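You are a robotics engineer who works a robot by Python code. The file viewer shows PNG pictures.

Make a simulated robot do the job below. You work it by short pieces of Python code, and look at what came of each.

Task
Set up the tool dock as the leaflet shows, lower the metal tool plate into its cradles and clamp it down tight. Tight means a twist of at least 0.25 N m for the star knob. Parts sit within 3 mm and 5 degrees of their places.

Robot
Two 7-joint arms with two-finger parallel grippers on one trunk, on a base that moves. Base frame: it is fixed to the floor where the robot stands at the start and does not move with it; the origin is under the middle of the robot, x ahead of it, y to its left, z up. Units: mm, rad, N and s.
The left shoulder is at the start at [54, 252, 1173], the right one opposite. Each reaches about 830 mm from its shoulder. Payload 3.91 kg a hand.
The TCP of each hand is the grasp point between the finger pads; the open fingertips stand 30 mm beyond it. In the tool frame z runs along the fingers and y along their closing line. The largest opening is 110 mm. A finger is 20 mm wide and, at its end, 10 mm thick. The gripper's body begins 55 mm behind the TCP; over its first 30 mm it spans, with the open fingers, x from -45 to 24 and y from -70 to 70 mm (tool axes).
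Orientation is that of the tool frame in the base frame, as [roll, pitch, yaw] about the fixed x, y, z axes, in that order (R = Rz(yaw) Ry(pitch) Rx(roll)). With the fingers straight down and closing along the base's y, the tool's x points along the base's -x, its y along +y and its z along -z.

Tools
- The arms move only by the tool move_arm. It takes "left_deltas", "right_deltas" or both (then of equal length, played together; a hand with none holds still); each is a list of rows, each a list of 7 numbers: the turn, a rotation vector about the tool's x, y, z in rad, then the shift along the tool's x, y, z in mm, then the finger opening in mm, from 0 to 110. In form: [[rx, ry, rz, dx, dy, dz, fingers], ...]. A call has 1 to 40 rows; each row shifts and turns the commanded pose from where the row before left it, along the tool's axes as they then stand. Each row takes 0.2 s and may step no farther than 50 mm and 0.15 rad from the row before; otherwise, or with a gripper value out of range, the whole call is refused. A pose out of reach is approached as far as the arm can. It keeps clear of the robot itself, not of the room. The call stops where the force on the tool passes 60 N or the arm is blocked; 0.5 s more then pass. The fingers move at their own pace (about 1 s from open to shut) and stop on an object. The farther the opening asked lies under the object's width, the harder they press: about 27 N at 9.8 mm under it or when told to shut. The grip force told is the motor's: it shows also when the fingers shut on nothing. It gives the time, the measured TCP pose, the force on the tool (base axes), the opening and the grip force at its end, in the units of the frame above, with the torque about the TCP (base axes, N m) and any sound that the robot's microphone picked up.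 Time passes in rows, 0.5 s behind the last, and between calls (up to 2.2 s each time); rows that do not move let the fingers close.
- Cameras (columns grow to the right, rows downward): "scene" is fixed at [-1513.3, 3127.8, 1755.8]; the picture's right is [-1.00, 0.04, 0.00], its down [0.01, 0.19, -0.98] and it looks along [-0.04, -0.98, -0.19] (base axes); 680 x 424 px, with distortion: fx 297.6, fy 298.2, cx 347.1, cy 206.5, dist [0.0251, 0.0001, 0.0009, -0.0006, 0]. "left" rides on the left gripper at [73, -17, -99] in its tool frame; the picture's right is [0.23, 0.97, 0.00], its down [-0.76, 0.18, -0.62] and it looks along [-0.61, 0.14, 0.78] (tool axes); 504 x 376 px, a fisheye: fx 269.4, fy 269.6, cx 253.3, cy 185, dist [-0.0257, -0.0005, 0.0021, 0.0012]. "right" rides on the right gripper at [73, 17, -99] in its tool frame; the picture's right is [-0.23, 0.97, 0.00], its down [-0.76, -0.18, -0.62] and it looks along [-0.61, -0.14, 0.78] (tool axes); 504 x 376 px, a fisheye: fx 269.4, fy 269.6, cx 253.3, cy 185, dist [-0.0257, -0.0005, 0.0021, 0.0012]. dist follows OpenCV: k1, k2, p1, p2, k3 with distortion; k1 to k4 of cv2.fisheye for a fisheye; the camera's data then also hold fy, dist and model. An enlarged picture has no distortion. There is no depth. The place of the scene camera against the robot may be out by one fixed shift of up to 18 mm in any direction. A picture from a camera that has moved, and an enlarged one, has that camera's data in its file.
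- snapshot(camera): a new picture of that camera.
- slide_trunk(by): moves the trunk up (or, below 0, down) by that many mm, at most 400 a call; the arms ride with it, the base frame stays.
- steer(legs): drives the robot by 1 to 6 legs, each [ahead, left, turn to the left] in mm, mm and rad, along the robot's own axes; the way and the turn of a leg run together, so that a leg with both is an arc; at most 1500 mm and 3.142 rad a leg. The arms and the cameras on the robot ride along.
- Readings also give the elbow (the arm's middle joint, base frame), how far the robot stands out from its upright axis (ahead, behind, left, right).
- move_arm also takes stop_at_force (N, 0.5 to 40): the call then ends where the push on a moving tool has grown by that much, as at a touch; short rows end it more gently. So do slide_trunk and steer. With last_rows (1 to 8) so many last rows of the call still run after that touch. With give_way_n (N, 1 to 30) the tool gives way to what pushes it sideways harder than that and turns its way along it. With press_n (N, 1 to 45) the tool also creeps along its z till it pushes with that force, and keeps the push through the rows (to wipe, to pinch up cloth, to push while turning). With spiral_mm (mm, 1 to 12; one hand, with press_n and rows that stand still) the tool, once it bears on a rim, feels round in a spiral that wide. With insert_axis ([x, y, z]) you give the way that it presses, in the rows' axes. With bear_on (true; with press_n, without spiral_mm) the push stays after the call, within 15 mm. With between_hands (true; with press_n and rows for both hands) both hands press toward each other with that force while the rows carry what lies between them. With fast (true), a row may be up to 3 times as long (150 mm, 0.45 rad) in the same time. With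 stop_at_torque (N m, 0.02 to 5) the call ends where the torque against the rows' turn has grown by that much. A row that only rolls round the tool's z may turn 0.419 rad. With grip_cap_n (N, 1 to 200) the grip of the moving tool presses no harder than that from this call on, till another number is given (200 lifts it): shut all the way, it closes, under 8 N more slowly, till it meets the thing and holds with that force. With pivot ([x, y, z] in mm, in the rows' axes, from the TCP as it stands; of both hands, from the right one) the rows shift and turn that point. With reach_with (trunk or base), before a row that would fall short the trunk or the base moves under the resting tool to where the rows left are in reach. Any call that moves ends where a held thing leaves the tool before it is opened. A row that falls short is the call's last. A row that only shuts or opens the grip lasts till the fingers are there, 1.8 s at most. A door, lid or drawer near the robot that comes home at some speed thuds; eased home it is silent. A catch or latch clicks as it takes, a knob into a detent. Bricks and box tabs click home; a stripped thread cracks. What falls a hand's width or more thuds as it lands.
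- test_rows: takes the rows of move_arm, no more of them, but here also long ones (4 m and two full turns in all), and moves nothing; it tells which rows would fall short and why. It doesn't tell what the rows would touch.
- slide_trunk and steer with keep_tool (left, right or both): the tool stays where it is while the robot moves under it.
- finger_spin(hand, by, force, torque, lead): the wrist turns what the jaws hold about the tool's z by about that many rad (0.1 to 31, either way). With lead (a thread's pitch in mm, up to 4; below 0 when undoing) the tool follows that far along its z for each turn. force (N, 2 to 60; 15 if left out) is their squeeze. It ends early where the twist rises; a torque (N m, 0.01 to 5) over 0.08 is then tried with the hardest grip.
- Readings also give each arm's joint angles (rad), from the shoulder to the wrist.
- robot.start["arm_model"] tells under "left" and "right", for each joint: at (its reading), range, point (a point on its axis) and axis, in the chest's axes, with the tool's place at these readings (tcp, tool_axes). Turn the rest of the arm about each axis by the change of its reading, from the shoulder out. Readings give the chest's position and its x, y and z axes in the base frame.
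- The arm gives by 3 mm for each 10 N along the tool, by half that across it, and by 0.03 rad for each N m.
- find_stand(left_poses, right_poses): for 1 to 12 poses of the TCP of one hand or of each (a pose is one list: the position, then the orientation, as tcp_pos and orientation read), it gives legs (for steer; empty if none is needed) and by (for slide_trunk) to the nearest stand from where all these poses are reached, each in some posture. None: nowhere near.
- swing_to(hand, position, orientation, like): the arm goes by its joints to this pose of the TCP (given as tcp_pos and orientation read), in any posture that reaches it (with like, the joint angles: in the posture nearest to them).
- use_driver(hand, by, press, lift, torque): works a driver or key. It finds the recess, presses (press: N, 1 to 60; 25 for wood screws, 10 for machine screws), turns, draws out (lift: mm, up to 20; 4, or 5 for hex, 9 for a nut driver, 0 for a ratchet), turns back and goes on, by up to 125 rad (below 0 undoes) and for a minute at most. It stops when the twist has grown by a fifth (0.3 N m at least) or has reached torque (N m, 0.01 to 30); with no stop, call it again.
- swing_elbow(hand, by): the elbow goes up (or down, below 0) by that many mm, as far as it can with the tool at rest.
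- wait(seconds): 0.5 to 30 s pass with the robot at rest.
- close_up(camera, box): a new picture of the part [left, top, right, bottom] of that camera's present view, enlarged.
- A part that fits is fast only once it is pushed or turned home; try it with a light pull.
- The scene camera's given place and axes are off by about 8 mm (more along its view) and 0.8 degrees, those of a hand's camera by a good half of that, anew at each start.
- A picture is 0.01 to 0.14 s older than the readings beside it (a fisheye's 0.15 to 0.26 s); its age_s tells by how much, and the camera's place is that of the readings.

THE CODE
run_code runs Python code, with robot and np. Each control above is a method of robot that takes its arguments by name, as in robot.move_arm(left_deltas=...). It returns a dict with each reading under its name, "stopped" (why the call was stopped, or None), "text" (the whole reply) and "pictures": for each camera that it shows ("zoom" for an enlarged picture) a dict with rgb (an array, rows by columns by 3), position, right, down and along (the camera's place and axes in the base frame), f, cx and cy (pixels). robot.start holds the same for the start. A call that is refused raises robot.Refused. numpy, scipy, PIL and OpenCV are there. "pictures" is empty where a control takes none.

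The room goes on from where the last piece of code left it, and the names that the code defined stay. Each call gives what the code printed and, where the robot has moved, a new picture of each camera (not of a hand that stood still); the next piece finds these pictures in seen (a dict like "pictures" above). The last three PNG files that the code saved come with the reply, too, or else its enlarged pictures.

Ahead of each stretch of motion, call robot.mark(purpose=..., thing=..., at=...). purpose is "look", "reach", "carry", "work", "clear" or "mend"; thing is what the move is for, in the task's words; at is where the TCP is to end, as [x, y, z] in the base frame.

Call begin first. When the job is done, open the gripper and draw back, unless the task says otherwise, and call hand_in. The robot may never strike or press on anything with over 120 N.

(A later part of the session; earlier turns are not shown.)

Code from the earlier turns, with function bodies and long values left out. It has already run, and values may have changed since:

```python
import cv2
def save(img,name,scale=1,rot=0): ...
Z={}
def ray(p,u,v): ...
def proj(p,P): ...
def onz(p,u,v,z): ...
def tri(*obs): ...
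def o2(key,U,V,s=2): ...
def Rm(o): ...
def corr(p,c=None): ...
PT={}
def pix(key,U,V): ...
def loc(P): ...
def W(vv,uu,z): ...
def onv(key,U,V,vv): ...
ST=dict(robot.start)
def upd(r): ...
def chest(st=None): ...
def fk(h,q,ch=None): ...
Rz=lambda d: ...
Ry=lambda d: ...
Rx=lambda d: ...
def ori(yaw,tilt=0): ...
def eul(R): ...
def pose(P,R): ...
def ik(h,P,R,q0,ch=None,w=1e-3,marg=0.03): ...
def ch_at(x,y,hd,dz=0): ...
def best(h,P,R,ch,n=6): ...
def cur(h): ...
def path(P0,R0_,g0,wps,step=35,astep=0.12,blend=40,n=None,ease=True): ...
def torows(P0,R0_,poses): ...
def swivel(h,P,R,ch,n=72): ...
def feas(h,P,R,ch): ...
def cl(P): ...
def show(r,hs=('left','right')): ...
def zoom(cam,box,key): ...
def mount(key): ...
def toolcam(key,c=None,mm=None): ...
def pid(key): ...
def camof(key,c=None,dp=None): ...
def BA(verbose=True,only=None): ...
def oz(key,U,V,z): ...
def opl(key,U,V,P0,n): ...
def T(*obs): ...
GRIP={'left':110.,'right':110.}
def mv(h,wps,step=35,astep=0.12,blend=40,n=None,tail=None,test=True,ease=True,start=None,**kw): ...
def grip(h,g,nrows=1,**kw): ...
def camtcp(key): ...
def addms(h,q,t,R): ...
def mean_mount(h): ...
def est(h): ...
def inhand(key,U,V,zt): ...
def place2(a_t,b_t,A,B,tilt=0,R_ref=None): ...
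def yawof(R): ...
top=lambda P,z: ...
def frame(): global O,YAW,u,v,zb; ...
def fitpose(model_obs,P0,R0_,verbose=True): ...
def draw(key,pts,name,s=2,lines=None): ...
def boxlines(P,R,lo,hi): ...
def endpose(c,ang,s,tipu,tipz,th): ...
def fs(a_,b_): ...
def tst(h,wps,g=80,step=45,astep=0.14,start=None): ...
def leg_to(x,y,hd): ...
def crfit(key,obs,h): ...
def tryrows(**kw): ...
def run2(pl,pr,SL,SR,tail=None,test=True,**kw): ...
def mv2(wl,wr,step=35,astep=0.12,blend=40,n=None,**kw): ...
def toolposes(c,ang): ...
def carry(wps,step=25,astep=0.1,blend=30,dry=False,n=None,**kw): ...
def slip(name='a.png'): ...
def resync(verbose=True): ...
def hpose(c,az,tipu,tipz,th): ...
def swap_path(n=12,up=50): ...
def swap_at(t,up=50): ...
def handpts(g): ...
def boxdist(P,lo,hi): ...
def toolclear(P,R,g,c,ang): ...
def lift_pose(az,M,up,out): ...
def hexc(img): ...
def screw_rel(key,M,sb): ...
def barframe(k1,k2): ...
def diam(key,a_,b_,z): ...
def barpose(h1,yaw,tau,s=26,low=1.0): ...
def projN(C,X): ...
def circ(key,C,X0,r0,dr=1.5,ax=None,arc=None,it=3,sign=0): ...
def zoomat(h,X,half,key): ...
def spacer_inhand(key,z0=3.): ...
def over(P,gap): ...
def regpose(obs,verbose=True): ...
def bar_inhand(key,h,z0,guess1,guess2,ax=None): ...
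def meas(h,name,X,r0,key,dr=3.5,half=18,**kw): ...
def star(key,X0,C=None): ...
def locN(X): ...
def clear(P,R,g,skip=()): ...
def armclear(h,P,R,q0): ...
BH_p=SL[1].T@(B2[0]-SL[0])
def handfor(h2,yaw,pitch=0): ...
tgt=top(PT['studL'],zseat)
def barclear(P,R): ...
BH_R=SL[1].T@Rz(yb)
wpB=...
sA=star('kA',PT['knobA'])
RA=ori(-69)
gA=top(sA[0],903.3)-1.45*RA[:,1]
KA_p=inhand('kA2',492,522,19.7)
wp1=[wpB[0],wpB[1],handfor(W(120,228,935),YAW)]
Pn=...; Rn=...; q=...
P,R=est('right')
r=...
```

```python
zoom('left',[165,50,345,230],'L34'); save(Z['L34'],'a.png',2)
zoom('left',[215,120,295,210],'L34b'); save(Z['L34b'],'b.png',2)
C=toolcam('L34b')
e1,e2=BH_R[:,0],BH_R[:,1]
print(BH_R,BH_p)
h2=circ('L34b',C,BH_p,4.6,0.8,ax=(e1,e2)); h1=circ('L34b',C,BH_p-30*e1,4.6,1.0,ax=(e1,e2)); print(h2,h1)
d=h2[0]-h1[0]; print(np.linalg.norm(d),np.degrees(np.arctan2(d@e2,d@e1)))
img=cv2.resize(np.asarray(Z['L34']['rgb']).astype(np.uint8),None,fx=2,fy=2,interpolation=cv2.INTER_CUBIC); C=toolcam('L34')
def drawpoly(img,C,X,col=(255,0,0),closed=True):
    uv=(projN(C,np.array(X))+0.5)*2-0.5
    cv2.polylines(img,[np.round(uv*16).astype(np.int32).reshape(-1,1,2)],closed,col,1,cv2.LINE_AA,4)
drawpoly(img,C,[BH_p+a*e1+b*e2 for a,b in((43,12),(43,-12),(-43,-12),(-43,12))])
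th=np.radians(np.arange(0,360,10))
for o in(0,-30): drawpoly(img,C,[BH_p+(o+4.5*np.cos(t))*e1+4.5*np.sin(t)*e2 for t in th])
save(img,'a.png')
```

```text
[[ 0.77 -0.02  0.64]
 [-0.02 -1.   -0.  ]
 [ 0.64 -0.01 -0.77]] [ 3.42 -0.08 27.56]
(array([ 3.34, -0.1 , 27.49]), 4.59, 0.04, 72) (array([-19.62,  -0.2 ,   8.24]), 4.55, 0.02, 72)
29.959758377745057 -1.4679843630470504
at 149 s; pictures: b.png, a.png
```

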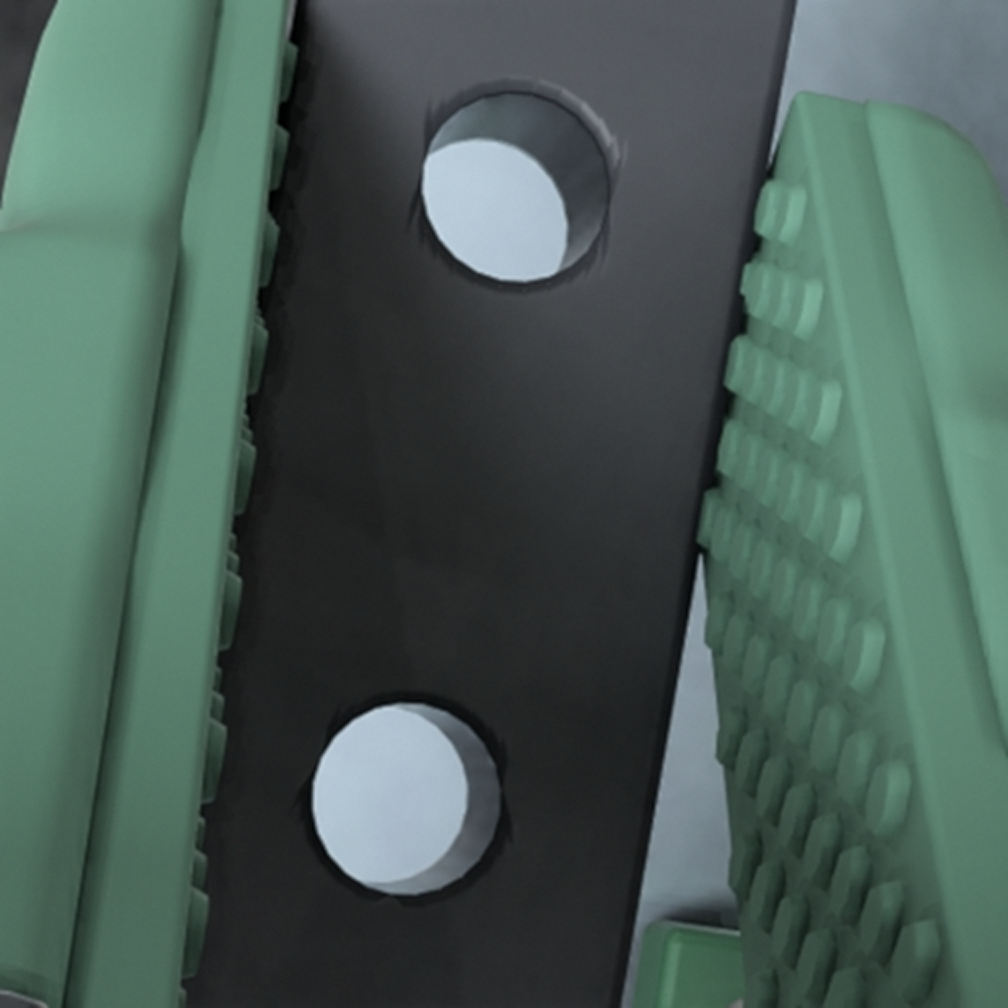

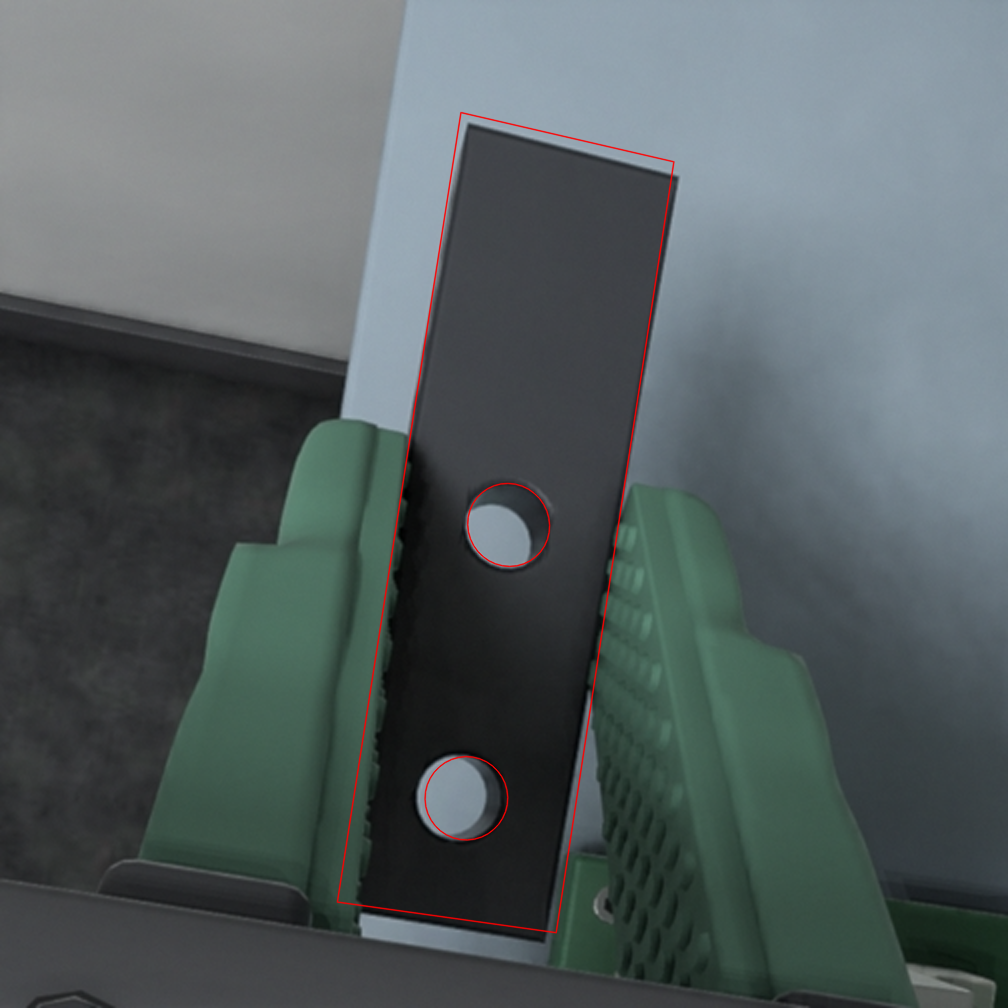

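```python
BH_R=BH_R@Rz(-1.468); BH_p=h2[0]
print(BH_R.round(3))
ev=W(1,0,0)-W(0,0,0); eu=W(0,1,0)-W(0,0,0); ez=np.array([0,0,1.])
wL=[handfor(W(0,218,1000),YAW+6),handfor(W(-80,160,1000),YAW+8),handfor(tgt+44*ez-7*ev+12*eu,YAW+2),handfor(tgt+33*ez-3*ev,YAW)]
P,R=est('left'); q=ST['left_joint angles']
pl=path(P,R,24,[(w[0],w[1],24) for w in wL],28,0.12,40)
for Pn,Rn,g in pl:
    a=armclear('left',Pn,Rn,q); q=a[2]; print(loc(Pn).round(),clear(Pn,Rn,24),barclear(Pn,Rn),a[1:])
print(tst('left',wL+[handfor(tgt,YAW)],g=0))
def knobhand(stud,zbot,yaw):
    R=ori(yaw); return top(stud,zbot+24.6)-R@KA_p,R
RK=YAW+36
wR=[(W(120,-215,1000),ori(-60)),(W(-5,-255,1020),ori(-25)),(W(-100,-195,1020),ori(5)),(knobhand(PT['studR'],964,RK)[0]-4*ev-14*eu,ori(RK-3)),knobhand(PT['studR'],958,RK)]
P,R=est('right'); q=ST['right_joint angles']
pr=path(P,R,34,[(w[0],w[1],34) for w in wR],35,0.13,40)
for Pn,Rn,g in pr:
    a=armclear('right',Pn,Rn,q); q=a[2]; print(loc(Pn).round(),round(yawof(Rn)),clear(Pn,Rn,34),a)
print(tst('right',wR,g=0))
```

```text
[[ 0.77  0.    0.64]
 [ 0.   -1.   -0.  ]
 [ 0.64  0.   -0.77]]
[ 94. 228. 137.] tool45 76 (85, array([ 1.29,  0.81, -1.16,  1.9 , -2.48,  1.31,  1.02]), np.float64(0.0))
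[ 74. 226. 139.] tool41 65 (87, array([ 1.27,  0.83, -1.16,  1.98, -2.5 ,  1.36,  1.08]), np.float64(0.0))
[ 47. 223. 142.] tool36 58 (94, array([ 1.25,  0.85, -1.16,  2.08, -2.53,  1.43,  1.16]), np.float64(0.0))
[ 20. 220. 145.] tool33 54 (106, array([ 1.24,  0.87, -1.16,  2.18, -2.55,  1.51,  1.24]), np.float64(0.0))
[ -6. 215. 147.] tool30 49 (120, array([ 1.22,  0.88, -1.17,  2.27, -2.57,  1.59,  1.31]), np.float64(0.0))
[-31. 205. 148.] tool32 43 (134, array([ 1.21,  0.86, -1.18,  2.35, -2.6 ,  1.68,  1.38]), np.float64(0.0))
[-53. 191. 149.] tool21 30 (148, array([ 1.2 ,  0.82, -1.2 ,  2.41, -2.63,  1.77,  1.44]), np.float64(0.0))
[-75. 175. 149.] tool21 17 (164, array([ 1.19,  0.76, -1.23,  2.46, -2.66,  1.86,  1.5 ]), np.float64(0.0))
[-93. 157. 147.] tool35 1 (173, array([ 1.14,  0.67, -1.22,  2.48, -2.71,  1.98,  1.52]), np.float64(0.5))
[-103.  135.  141.] pinsL33 8 (170, array([ 1.2 ,  0.62, -1.32,  2.48, -2.71,  1.98,  1.58]), np.float64(0.3))
[-108.  109.  132.] pinsL21 6 (164, array([ 1.19,  0.55, -1.37,  2.45, -2.75,  1.97,  1.58]), np.float64(0.0))
[-107.   93.  122.] pinsL11 6 (158, array([ 1.19,  0.51, -1.4 ,  2.42, -2.78,  1.94,  1.56]), np.float64(0.0))
[-105.   88.  117.] pinsL6 5 (156, array([ 1.19,  0.51, -1.41,  2.4 , -2.79,  1.92,  1.55]), np.float64(0.0))
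(8, 'every row is in reach', None)
[ 136. -108.   91.] -68 tool20 ({'wshelf': 24, 'fshelf': 79, 'wpost': 132, 'fpost': 203}, 62, array([ 1.71,  0.19, -1.68,  0.91, -1.57,  1.41, -1.34]), np.float64(0.0))
[ 132. -131.  100.] -66 rshelf22 ({'wshelf': 31, 'fshelf': 88, 'wpost': 153, 'fpost': 223}, 78, array([ 1.72,  0.26, -1.68,  0.99, -1.57,  1.42, -1.37]), np.float64(0.0))
[ 127. -163.  111.] -64 shelf22 ({'wshelf': 43, 'fshelf': 106, 'wpost': 183, 'fpost': 251}, 102, array([ 1.74,  0.36, -1.67,  1.08, -1.56,  1.43, -1.41]), np.float64(0.0))
[ 122. -194.  122.] -62 leaf19 ({'wshelf': 62, 'fshelf': 128, 'wpost': 213, 'fpost': 280}, 127, array([ 1.76,  0.44, -1.67,  1.16, -1.56,  1.45, -1.47]), np.float64(0.0))
[ 107. -215.  130.] -57 leaf34 ({'wshelf': 86, 'fshelf': 152, 'wpost': 240, 'fpost': 307}, 142, array([ 1.78,  0.53, -1.67,  1.26, -1.56,  1.46, -1.52]), np.float64(0.0))
[  84. -226.  135.] -50 tool45 ({'wshelf': 111, 'fshelf': 178, 'wpost': 263, 'fpost': 332}, 141, array([ 1.79,  0.61, -1.67,  1.4 , -1.56,  1.46, -1.6 ]), np.float64(0.0))
[  58. -235.  140.] -43 tool52 ({'wshelf': 136, 'fshelf': 203, 'wpost': 285, 'fpost': 356}, 141, array([ 1.8 ,  0.69, -1.67,  1.54, -1.57,  1.47, -1.66]), np.float64(0.0))
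[  33. -243.  144.] -36 tool59 ({'wshelf': 161, 'fshelf': 228, 'wpost': 309, 'fpost': 379}, 145, array([ 1.81,  0.77, -1.67,  1.66, -1.58,  1.47, -1.74]), np.float64(0.0))
[   7. -249.  147.] -28 tool63 ({'wshelf': 186, 'fshelf': 251, 'wpost': 330, 'fpost': 401}, 151, array([ 1.82,  0.83, -1.67,  1.78, -1.58,  1.48, -1.81]), np.float64(0.0))
[ -17. -245.  149.] -21 tool60 ({'wshelf': 206, 'fshelf': 268, 'wpost': 345, 'fpost': 415}, 149, array([ 1.82,  0.87, -1.67,  1.88, -1.59,  1.48, -1.87]), np.float64(0.0))
[ -41. -232.  150.] -14 tool50 ({'wshelf': 222, 'fshelf': 278, 'wpost': 354, 'fpost': 421}, 143, array([ 1.82,  0.88, -1.67,  1.98, -1.59,  1.48, -1.92]), np.float64(0.0))
[ -64. -218.  150.] -6 tool44 ({'wshelf': 238, 'fshelf': 287, 'wpost': 362, 'fpost': 426}, 139, array([ 1.82,  0.88, -1.68,  2.06, -1.6 ,  1.49, -1.95]), np.float64(0.0))
[ -85. -202.  149.] 1 tool55 ({'wshelf': 254, 'fshelf': 295, 'wpost': 370, 'fpost': 429}, 138, array([ 1.82,  0.86, -1.68,  2.13, -1.61,  1.49, -1.99]), np.float64(0.0))
[ -95. -180.  148.] 8 pinsR62 ({'wshelf': 260, 'fshelf': 291, 'wpost': 367, 'fpost': 420}, 131, array([ 1.82,  0.8 , -1.68,  2.16, -1.62,  1.48, -2.04]), np.float64(0.0))
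[ -93. -151.  144.] 15 pinsR39 ({'wshelf': 257, 'fshelf': 277, 'wpost': 353, 'fpost': 399}, 117, array([ 1.81,  0.71, -1.68,  2.12, -1.62,  1.48, -2.11]), np.float64(0.0))
[ -89. -120.  140.] 23 pinsR28 ({'wshelf': 251, 'fshelf': 262, 'wpost': 336, 'fpost': 376}, 107, array([ 1.8 ,  0.61, -1.68,  2.07, -1.63,  1.47, -2.19]), np.float64(0.0))
[-85. -97. 135.] 28 pinsR23 ({'wshelf': 246, 'fshelf': 252, 'wpost': 323, 'fpost': 358}, 100, array([ 1.79,  0.54, -1.68,  2.02, -1.63,  1.47, -2.26]), np.float64(0.0))
[-82. -90. 132.] 29 pinsR20 ({'wshelf': 243, 'fshelf': 248, 'wpost': 318, 'fpost': 352}, 96, array([ 1.78,  0.51, -1.68,  2.  , -1.64,  1.47, -2.28]), np.float64(0.0))
(14, 'every row is in reach', None)
at 149 s; pictures: scene
```

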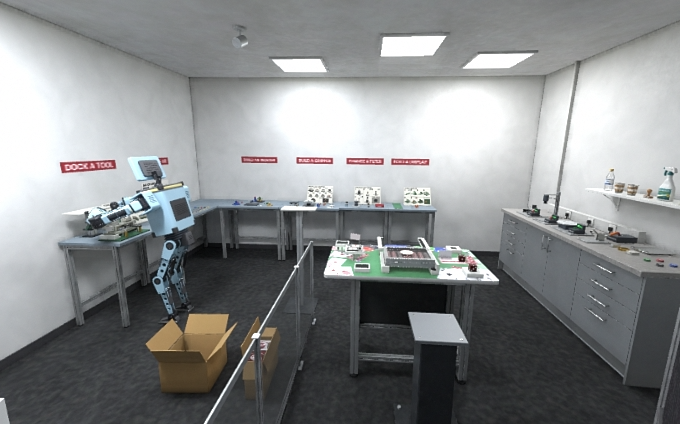

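```python
def mkL(x):
    return [handfor(W(x[0],x[1],x[2]),YAW+x[3],x[4]),handfor(W(x[5],x[6],x[7]),YAW+x[8],x[9]),handfor(tgt+x[10]*ez+x[11]*ev+x[12]*eu,YAW+x[13],x[14]),handfor(tgt+34*ez-5*ev,YAW)]
P,R=est('left')
def evalL(x,pr_=False):
    q=np.array(ST['left_joint angles']); out=[]
    pl=path(P,R,24,[(w[0],w[1],24) for w in mkL(x)],20,0.12,40)
    for Pn,Rn,g in pl:
        q,e_,er=ik('left',Pn,Rn,q,marg=0.0); c=clear(Pn,Rn,24); import re
        out.append((barclear(Pn,Rn),int(re.search(r'-?\d+$',c).group()),q[3],q[5],q[4]))
        if pr_: print(loc(Pn).round(),c,out[-1][0],q.round(2))
    return np.array(out)
for x in ([0,220,1005,8,6, -84,170,1005,10,12, 50,-12,22,3,6],[0,222,1000,4,8, -88,180,1000,4,14, 50,-14,25,1,8],[0,220,1000,0,8, -92,178,1000,0,16, 52,-15,25,0,8]):
    o=evalL(x); print(o[:,0].astype(int),o[:,1].astype(int),o[:,2].max().round(2),o[:,3].max().round(2),o[:,4].min().round(2))
```

```text
[78 69 61 58 55 52 48 47 38 31 25 14 11 13 11 11  8  7] [45 42 38 36 34 32 31 33 28 26 29 38 44 37 27 19 10  7] 2.45 1.97 -2.76
[78 69 62 60 58 56 52 48 41 34 25 16 16 15 14 12  8  7] [45 43 41 39 37 36 34 38 32 30 36 45 49 35 26 18 10  7] 2.46 1.93 -2.76
[78 69 62 60 59 56 52 46 39 30 21 16 20 16 16 13  8  7] [46 44 42 40 38 36 35 37 31 30 40 50 50 36 27 18 10  7] 2.47 1.92 -2.76
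at 149 s; pictures: none, as the robot has not moved
```

```python
wL=mkL([0,220,1000,0,8, -91,178,1000,1,16, 52,-14,25,0,8])
wR=[(W(116,-205,1000),ori(-60)),(W(-5,-250,1020),ori(-25)),(W(-100,-195,1020),ori(5)),(knobhand(PT['studR'],969,RK)[0]-4*ev-14*eu,ori(RK-3)),knobhand(PT['studR'],965,RK)]
robot.mark(purpose='carry',thing='clamp bar',at=wL[-1][0].round().tolist())
r=mv2(wL,wR,step=32,astep=0.13,tail=[0])
```

```text
t=153.5 stopped=None
 left tcp [483.8, 220.9, 991.0] rpy0 [0.1, 39.8, 173.9] F [0.2, 0.4, -1.6] T [0.01, 0.04, 0.05] gap 23.4 grip 26.7
   q [1.548, 0.506, -1.738, 2.409, -2.595, 1.777, 1.869] elbow [475.7, 519.7, 1155.2]
 right tcp [487.4, 41.0, 1008.8] rpy0 [0.1, -0.1, 29.1] F [1.1, 0.1, -1.1] T [0.02, 0.0, -0.01] gap 34.0 grip 27.1
   q [1.78, 0.513, -1.662, 1.995, -1.628, 1.485, -2.281] elbow [398.4, -255.7, 1226.1]
 left joints allow a turn about the tool's z of: [5.76, -1.571]
 right joints allow a turn about the tool's z of: [5.236, -0.698]
 robot x, y, heading: [111.9, 170.3, -0.114]
 chest position: [119.1, 170.5, 1240.3]
 chest axes: [[0.9672, -0.1111, -0.2287], [0.1141, 0.9935, 0.0], [0.2272, -0.0261, 0.9735]]
 stops so far: 1
at 154 s; pictures: scene, right, left
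```

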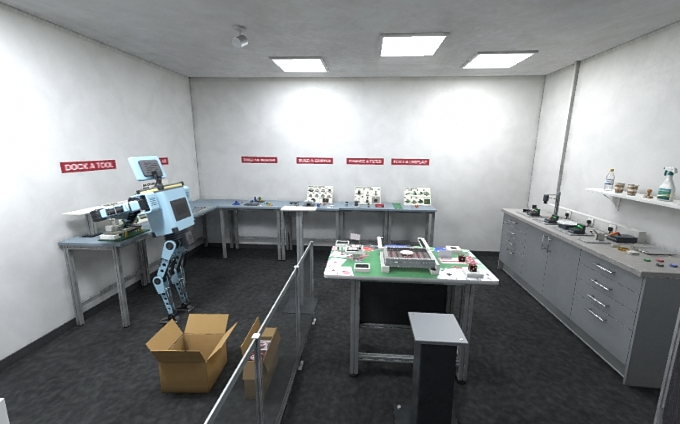

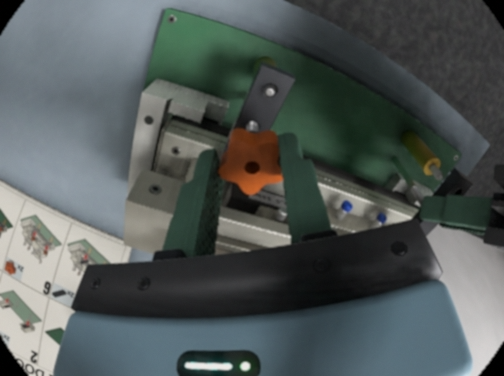

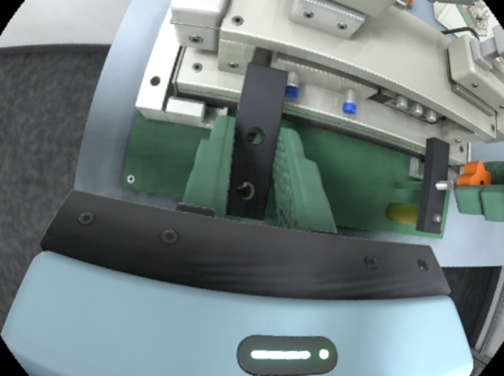

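```python
zoom('left',[210,115,300,215],'L35'); 
PL,RL=est('left'); print(PL,loc(PL+RL@BH_p)-loc(tgt),yawof(RL@BH_R) if False else np.degrees(np.arctan2((RL@BH_R)[1,0],(RL@BH_R)[0,0])),YAW)
def big(key): return cv2.resize(np.asarray(Z[key]['rgb']).astype(np.uint8),None,fx=2,fy=2,interpolation=cv2.INTER_CUBIC)
ring=lambda X,r_: [np.array(X)+r_*np.array([np.cos(t),np.sin(t),0]) for t in np.radians(np.arange(0,360,10))]
img=big('L35'); C=camof('L35')
drawpoly(img,C,ring(PT['studL'],3)); drawpoly(img,C,ring(PT['pinL'],2.2))
save(img,'a.png')
zoomat('right',PT['studL']+[-12,0,5],40,'R35'); save(Z['R35'],'b.png',2)
zoom('left',[170,20,350,200],'L35b'); save(Z['L35b'],'c.png',2)
```

```text
[482.83 219.73 990.57] [-5.23  0.28 35.87] -6.455679719164461 -6.515050801361109
at 154 s; pictures: a.png, b.png, c.png
```

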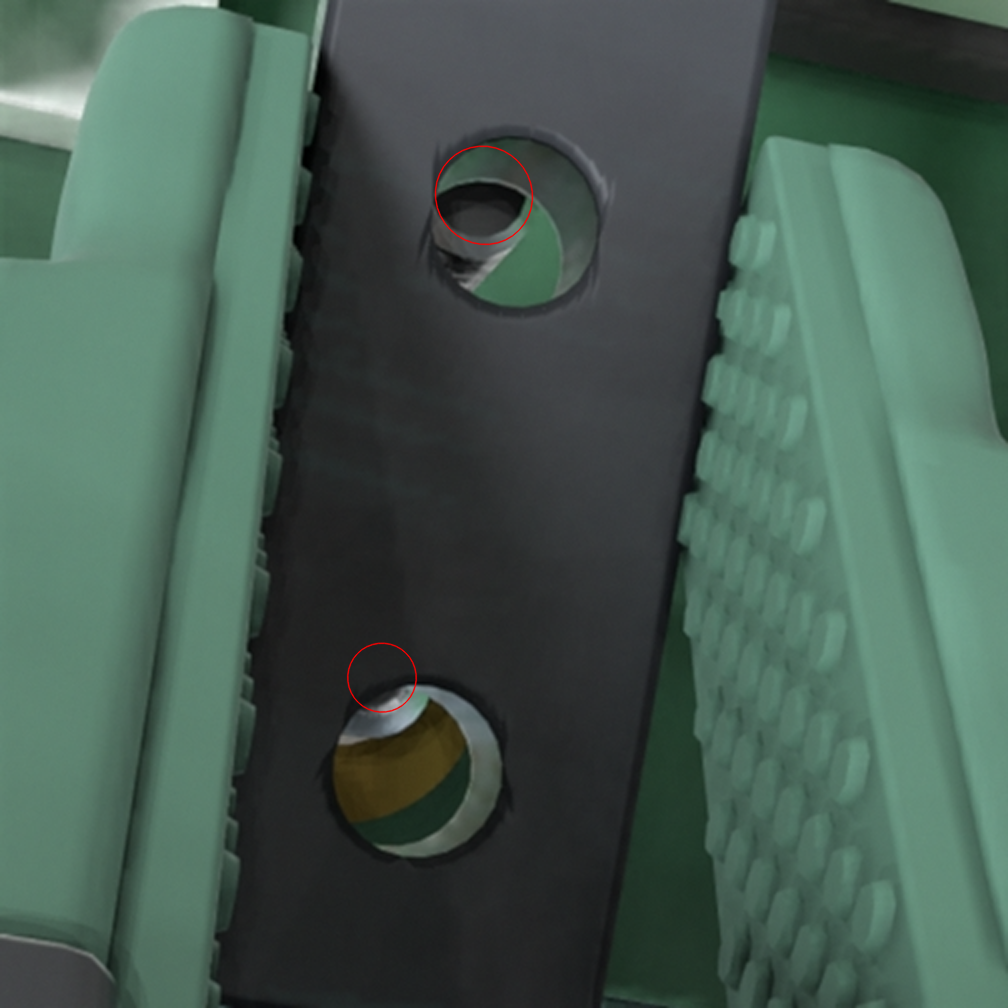

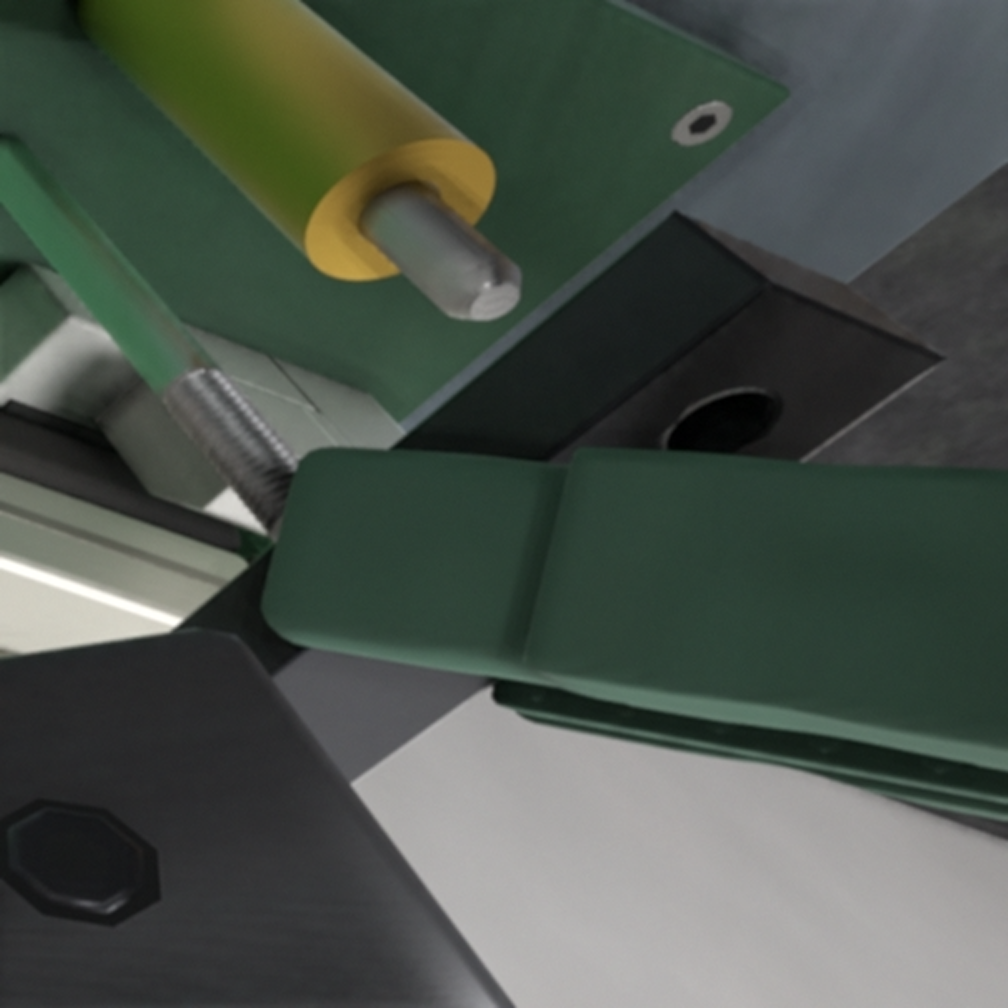

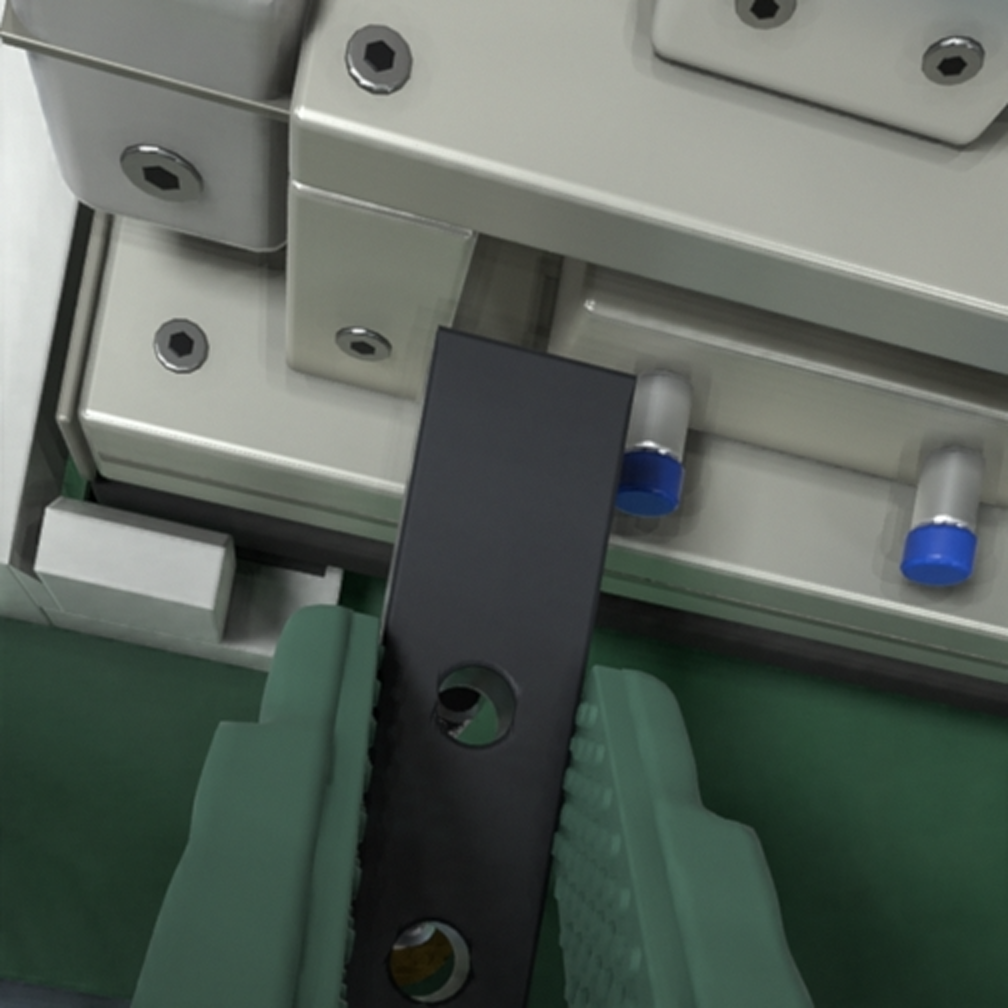

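```python
w=[handfor(tgt+30*ez,YAW),handfor(tgt-3*ez,YAW)]
robot.mark(purpose='carry',thing='clamp bar',at=handfor(tgt,YAW)[0].round().tolist())
r=mv('left',w,step=4,blend=2,stop_at_force=7)
PL,RL=est('left'); print(PL,loc(PL+RL@BH_p)-loc(tgt))
zoom('left',[170,50,350,230],'L36'); save(Z['L36'],'a.png',2)
zoomat('right',PT['studL']+[-12,0,-20],40,'R36'); save(Z['R36'],'b.png',2)
```

```text
t=156.6 stopped=stopped in row 13 (left hand): the force on the tool changed by as much as was asked; the commanded pose now lies on the row's line, as far along as the tool got
 left tcp [488.3, 219.1, 958.2] rpy0 [-0.4, 40.3, 173.5] F [1.3, 0.4, 1.1] T [-0.03, -0.01, 0.02] gap 23.4 grip 26.5
   q [1.539, 0.492, -1.848, 2.344, -2.676, 1.705, 1.908] elbow [476.7, 518.3, 1151.9]
 left joints allow a turn about the tool's z of: [5.76, -1.396]
 robot x, y, heading: [111.8, 170.3, -0.114]
 chest position: [119.5, 170.9, 1241.1]
 chest axes: [[0.968, -0.1112, -0.225], [0.1141, 0.9935, -0.0001], [0.2235, -0.0256, 0.9744]]
 stops so far: 1
 stopped in row 13 (left hand): the force on the tool changed by as much as was asked; the commanded pose now lies on the row's line, as far along as the tool got
[487.24 218.7  956.53] [-0.59 -0.05  1.99]
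at 157 s; pictures: scene, left, a.png, b.png
```

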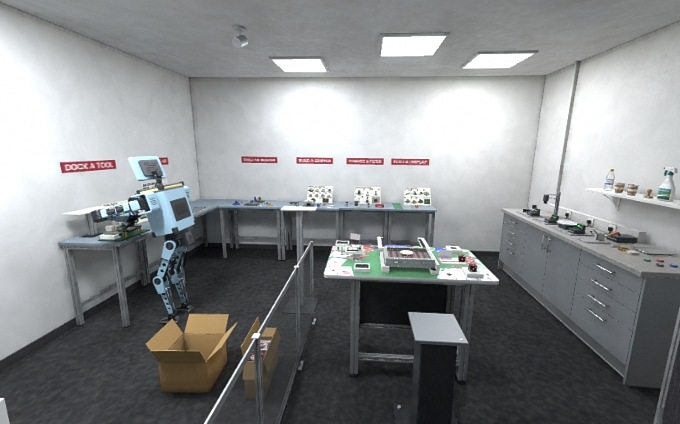

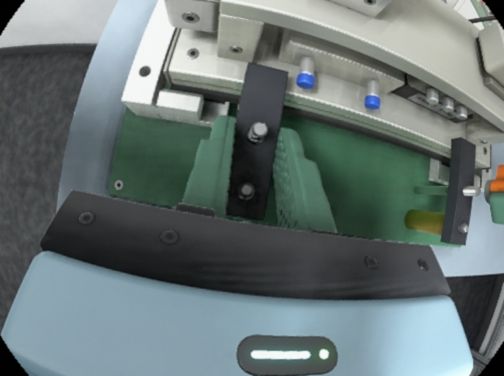

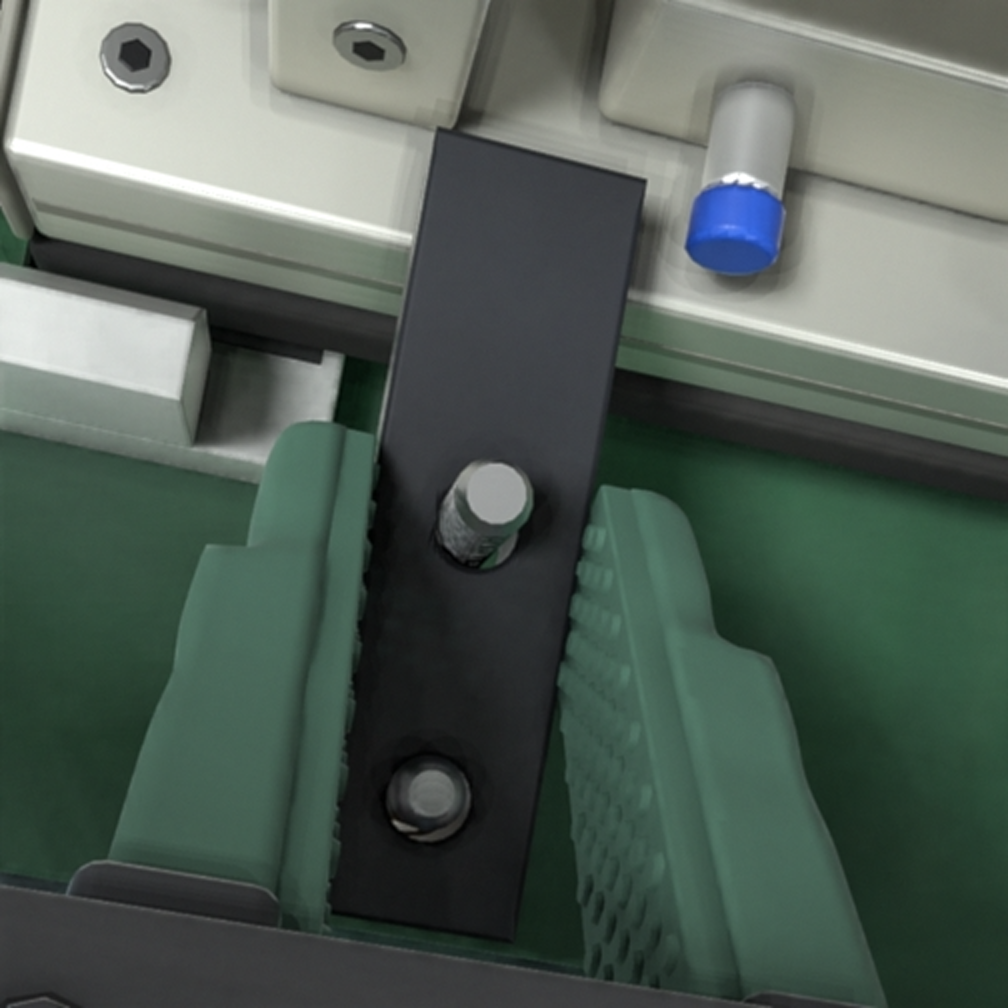

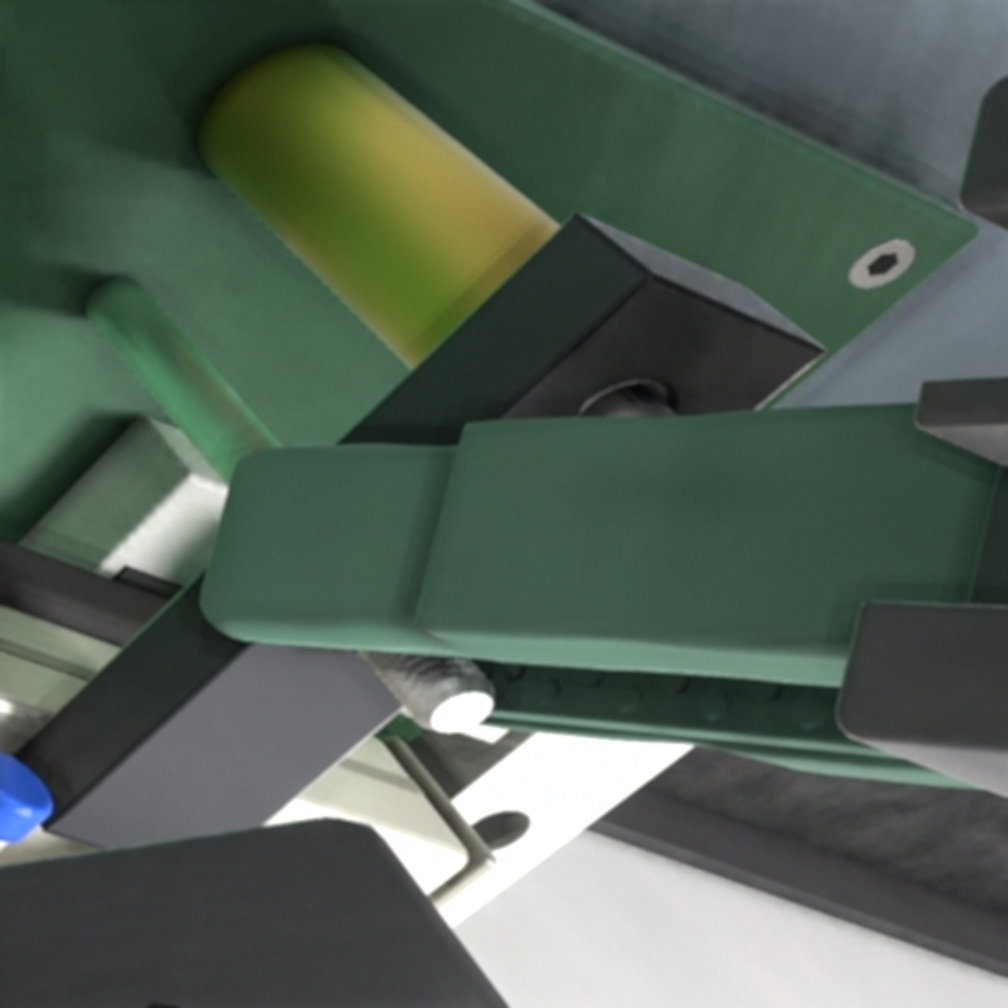

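```python
def viewpx(h,P,R,X):
    t,A=mean_mount(h); d=A.T@(R.T@(np.array(X)-P)-t); th=np.arctan2(np.hypot(d[0],d[1]),d[2]); k=269.4*th*(1-0.0257*th*th)/np.hypot(d[0],d[1])
    c=P+R@t; return (np.array([253.3+k*d[0],185+k*d[1]]).round().tolist(), round(np.degrees(np.arctan2(c[2]-X[2],np.hypot(*(c-X)[:2])))), round(np.linalg.norm(c-X)))
PL,RL=est('left')
for (v_,u_,z_,dy,pt) in((-125,240,1005,-45,-20),(-130,245,1000,-40,-25),(-110,250,1000,-55,-20),(-120,250,1000,-30,-20)):
    Rp=Rz(YAW+dy)@Ry(pt)@BH_R.T; Pp=W(v_,u_,z_)
    w=[(PL+32*ez-4*ev,RL),(W(-100,150,1010),Rz(-8)@RL),(Pp,Rp)]
    print((v_,u_,z_,dy,pt),viewpx('left',Pp,Rp,top(PT['studL'],940)),viewpx('left',Pp,Rp,top(PT['studR'],940)),tst('left',w,g=44)[1:])
    q=ST['left_joint angles']; o=[]
    for Pn,Rn,g in path(PL,RL,44,[(a,b,44) for a,b in w],30,0.13,20):
        q,e_,er=ik('left',Pn,Rn,q); o.append((clear(Pn,Rn,44),round(e_,1)))
    print(o,q.round(2))
```

```text
(-125, 240, 1005, -45, -20) ([332.0, 91.0], 40, 275) ([402.0, 57.0], 25, 420) ('left hand would fall short: row 3, 4, 5, 6, 7, 8 (row 3: joint 4 at its end (1 is at the shoulder); short by 23.0 mm and 0.105 rad; another posture of the arm reaches the last pose; with reach_with the robot looks for a place from which the rows are in reach)', array([ 496.,  291., 1009.]))
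[('pinsL10', np.float64(0.0)), ('pinsL9', np.float64(0.0)), ('pinsL16', np.float64(0.0)), ('pinsL26', np.float64(4.3)), ('pinsL40', np.float64(11.1)), ('pinsL51', np.float64(15.8)), ('pinsL64', np.float64(14.7)), ('tool76', np.float64(10.4)), ('tool89', np.float64(5.3)), ('crL95', np.float64(1.2)), ('crL97', np.float64(0.0))] [ 0.27 -0.29  0.63  2.48 -2.27  1.98 -0.93]
(-130, 245, 1000, -40, -25) ([341.0, 103.0], 37, 280) ([410.0, 77.0], 23, 427) ('left hand would fall short: row 3, 4, 5, 6, 7, 8 (row 3: joint 4 at its end (1 is at the shoulder); short by 23.0 mm and 0.087 rad; another posture of the arm reaches the last pose; with reach_with the robot looks for a place from which the rows are in reach)', array([ 495.,  291., 1009.]))
[('pinsL10', np.float64(0.0)), ('pinsL9', np.float64(0.0)), ('pinsL15', np.float64(0.0)), ('pinsL25', np.float64(4.0)), ('pinsL39', np.float64(11.3)), ('pinsL51', np.float64(17.8)), ('pinsL64', np.float64(17.3)), ('tool78', np.float64(12.5)), ('crL88', np.float64(6.8)), ('crL94', np.float64(2.4)), ('crL97', np.float64(1.0))] [ 0.23 -0.37  0.71  2.48 -2.22  1.89 -1.  ]
(-110, 250, 1000, -55, -20) ([327.0, 79.0], 39, 277) ([382.0, 35.0], 24, 427) ('left hand would fall short: row 3, 4, 5, 6, 7, 8, 9 (row 3: joint 4 at its end (1 is at the shoulder); short by 22.0 mm and 0.105 rad; another posture of the arm reaches the last pose; with reach_with the robot looks for a place from which the rows are in reac', array([ 497.,  291., 1009.]))
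[('pinsL10', np.float64(0.0)), ('pinsL9', np.float64(0.0)), ('pinsL14', np.float64(0.0)), ('pinsL23', np.float64(3.1)), ('pinsL36', np.float64(8.4)), ('pinsL45', np.float64(12.5)), ('pinsL55', np.float64(12.5)), ('tool62', np.float64(9.1)), ('tool69', np.float64(4.4)), ('tool78', np.float64(0.0)), ('crL86', np.float64(0.0)), ('crL90', np.float64(0.0)), ('crL92', np.float64(0.0))] [ 0.3  -0.11  0.58  2.33 -2.09  1.98 -0.91]
(-120, 250, 1000, -30, -20) ([375.0, 120.0], 39, 275) ([448.0, 102.0], 24, 421) ('left hand would fall short: row 3, 4, 5, 6 (row 3: joint 4 at its end (1 is at the shoulder); short by 31.0 mm and 0.122 rad; the last pose is in reach with the trunk moved by -400.0 mm; with reach_with the robot looks for a place from which the rows are in re', array([ 495.,  301., 1008.]))
[('pinsL10', np.float64(0.0)), ('pinsL9', np.float64(0.0)), ('pinsL14', np.float64(0.0)), ('pinsL23', np.float64(2.9)), ('pinsL38', np.float64(9.6)), ('pinsL54', np.float64(17.2)), ('tool65', np.float64(17.9)), ('tool79', np.float64(12.9)), ('crL87', np.float64(8.2)), ('crL90', np.float64(6.6))] [ 0.25 -0.37  0.67  2.48 -2.35  1.86 -0.92]
at 157 s; pictures: scene
```

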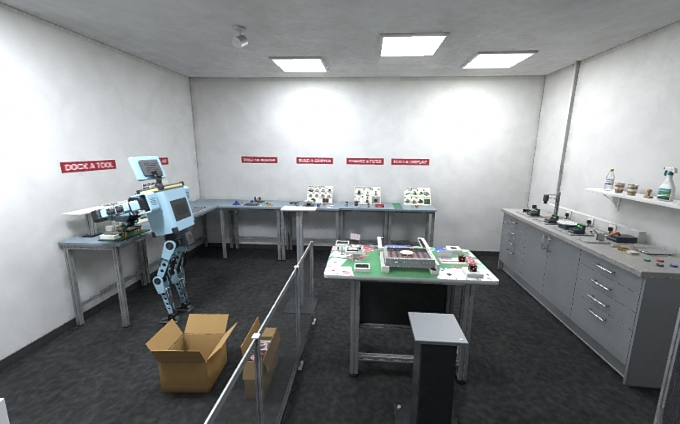

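```python
Rl=lambda dy,pt: Rz(YAW+dy)@Ry(pt)@BH_R.T
for (v_,u_,z_,dy,pt) in((-50,270,1000,-60,-15),(-60,275,1000,-65,-15),(-40,275,1000,-55,-18),(-70,275,990,-70,-15),(-50,275,1000,-45,-15)):
    Rp=Rl(dy,pt); Pp=W(v_,u_,z_)
    w=[(PL+34*ez-2*ev,Rl(0,4)),(W(-88,160,1010),Rl(-6,14)),(W(-60,225,1010),Rl(-25,6)),(Pp,Rp)]
    print((v_,u_,z_,dy,pt),viewpx('left',Pp,Rp,top(PT['studL'],940)),viewpx('left',Pp,Rp,top(PT['studR'],940)),tst('left',w,g=44)[1:])
    q=ST['left_joint angles']; o=[]
    for Pn,Rn,g in path(PL,RL,44,[(a,b,44) for a,b in w],30,0.13,20):
        q,e_,er=ik('left',Pn,Rn,q); o.append((clear(Pn,Rn,44),float(round(q[3],2))))
    print(o,q.round(2))
```

```text
(-50, 270, 1000, -60, -15) ([375.0, 87.0], 38, 287) ([409.0, 31.0], 24, 438) ('every row is in reach', None)
[('pinsL10', 2.36), ('pinsL9', 2.38), ('pinsL14', 2.4), ('pinsL23', 2.41), ('tool33', 2.4), ('tool31', 2.41), ('tool33', 2.39), ('tool43', 2.37), ('tool50', 2.34), ('tool57', 2.3), ('tool65', 2.24), ('tool74', 2.17), ('tool81', 2.11), ('tool83', 2.09)] [ 1.53  1.41 -1.7   2.09 -1.11  0.41 -0.85]
(-60, 275, 1000, -65, -15) ([357.0, 68.0], 38, 291) ([388.0, 12.0], 24, 443) ('every row is in reach', None)
[('pinsL10', 2.36), ('pinsL9', 2.38), ('pinsL14', 2.4), ('pinsL21', 2.41), ('tool33', 2.4), ('tool31', 2.41), ('tool32', 2.4), ('tool42', 2.38), ('tool50', 2.36), ('tool58', 2.32), ('tool66', 2.27), ('tool75', 2.22), ('tool85', 2.15), ('tool92', 2.09), ('crL93', 2.07)] [ 1.52  1.43 -1.68  2.07 -0.95  0.5  -1.06]
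(-40, 275, 1000, -55, -18) ([391.0, 110.0], 37, 293) ([425.0, 56.0], 23, 446) ('every row is in reach', None)
[('pinsL10', 2.36), ('pinsL9', 2.38), ('pinsL14', 2.4), ('pinsL21', 2.41), ('tool33', 2.4), ('tool31', 2.41), ('tool32', 2.4), ('tool41', 2.37), ('tool48', 2.35), ('tool56', 2.31), ('tool64', 2.25), ('tool73', 2.18), ('tool80', 2.11), ('tool82', 2.09)] [ 1.5   1.42 -1.7   2.09 -1.11  0.31 -0.82]
(-70, 275, 990, -70, -15) ([340.0, 47.0], 36, 284) ([368.0, -8.0], 22, 438) ('every row is in reach', None)
[('pinsL10', 2.35), ('pinsL9', 2.38), ('pinsL13', 2.4), ('pinsL20', 2.41), ('tool33', 2.39), ('tool31', 2.41), ('tool31', 2.4), ('tool40', 2.38), ('tool48', 2.36), ('tool56', 2.34), ('tool65', 2.29), ('tool74', 2.24), ('crL80', 2.18), ('crL85', 2.11), ('crL89', 2.06), ('crL90', 2.04)] [ 1.48  1.42 -1.67  2.04 -0.86  0.56 -1.21]
(-50, 275, 1000, -45, -15) ([406.0, 124.0], 38, 288) ([452.0, 78.0], 24, 440) ('every row is in reach', None)
[('pinsL10', 2.35), ('pinsL9', 2.38), ('pinsL13', 2.4), ('pinsL20', 2.41), ('tool33', 2.39), ('tool31', 2.41), ('tool31', 2.4), ('tool41', 2.38), ('tool50', 2.37), ('tool60', 2.34), ('tool71', 2.29), ('tool79', 2.24), ('tool82', 2.22)] [ 1.65  1.45 -1.86  2.22 -2.    0.28  0.16]
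at 157 s; pictures: scene
```

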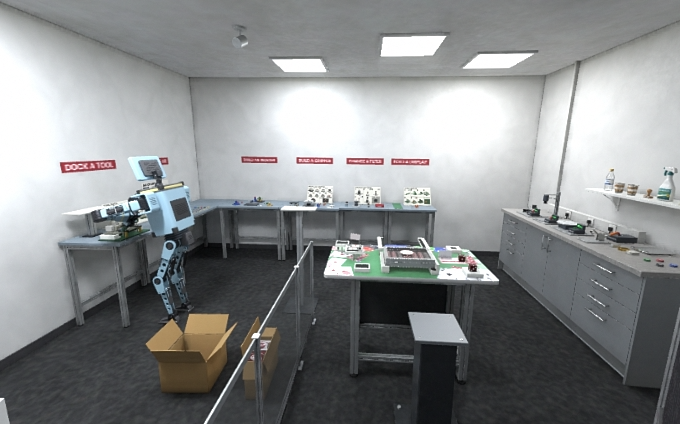

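```python
Pp,Rp=W(-55,270,995),Rl(-50,-8)
print(viewpx('left',Pp,Rp,top(PT['studL'],940)),viewpx('left',Pp,Rp,top(PT['studR'],940)))
w=[(PL+34*ez-2*ev,Rl(0,4)),(W(-88,160,1010),Rl(-6,14)),(W(-62,225,1005),Rl(-25,6)),(Pp,Rp)]
rows=[[0.]*6+[40.]]+torows(PL,RL,path(PL,RL,40,[(a,b,40) for a,b in w],30,0.14,20))
if tryrows(left_deltas=rows):
    robot.mark(purpose='clear',thing='clamp bar',at=Pp.round().tolist())
    r=show(robot.move_arm(left_deltas=rows)); GRIP['left']=40
    zoomat('left',top(PT['studL'],940),42,'L37'); save(Z['L37'],'a.png',2)
    zoomat('left',top(PT['studR'],955),42,'L37b'); save(Z['L37b'],'b.png',2)
    zoom('right',[205,55,315,205],'R37'); save(Z['R37'],'c.png',2)
```

```text
([402.0, 94.0], 40, 276) ([450.0, 43.0], 24, 426)
t=159.7 stopped=None
 left tcp [555.7, 395.5, 996.8] rpy0 [0.3, 47.7, 123.9] F [0.9, 0.0, 0.5] T [0.0, -0.01, 0.01] gap 40.4 grip 0.2
   q [1.635, 1.412, -1.791, 2.199, -1.74, 0.452, -0.099] elbow [285.1, 733.1, 1216.4]
 right tcp [487.3, 40.9, 1008.8] rpy0 [0.1, -0.1, 29.0] F [-0.1, 0.1, -0.8] T [0.04, 0.01, 0.0] gap 34.0 grip 26.8
   q [1.775, 0.513, -1.665, 1.991, -1.63, 1.482, -2.283] elbow [395.8, -253.8, 1226.3]
 left joints allow a turn about the tool's z of: [2.793, -2.967]
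 robot x, y, heading: [111.9, 170.3, -0.114]
 chest position: [119.3, 170.9, 1241.4]
 chest axes: [[0.9682, -0.1112, -0.2241], [0.1141, 0.9935, -0.0001], [0.2227, -0.0255, 0.9746]]
 stops so far: 1
at 160 s; pictures: scene, left, a.png, b.png, c.png
```

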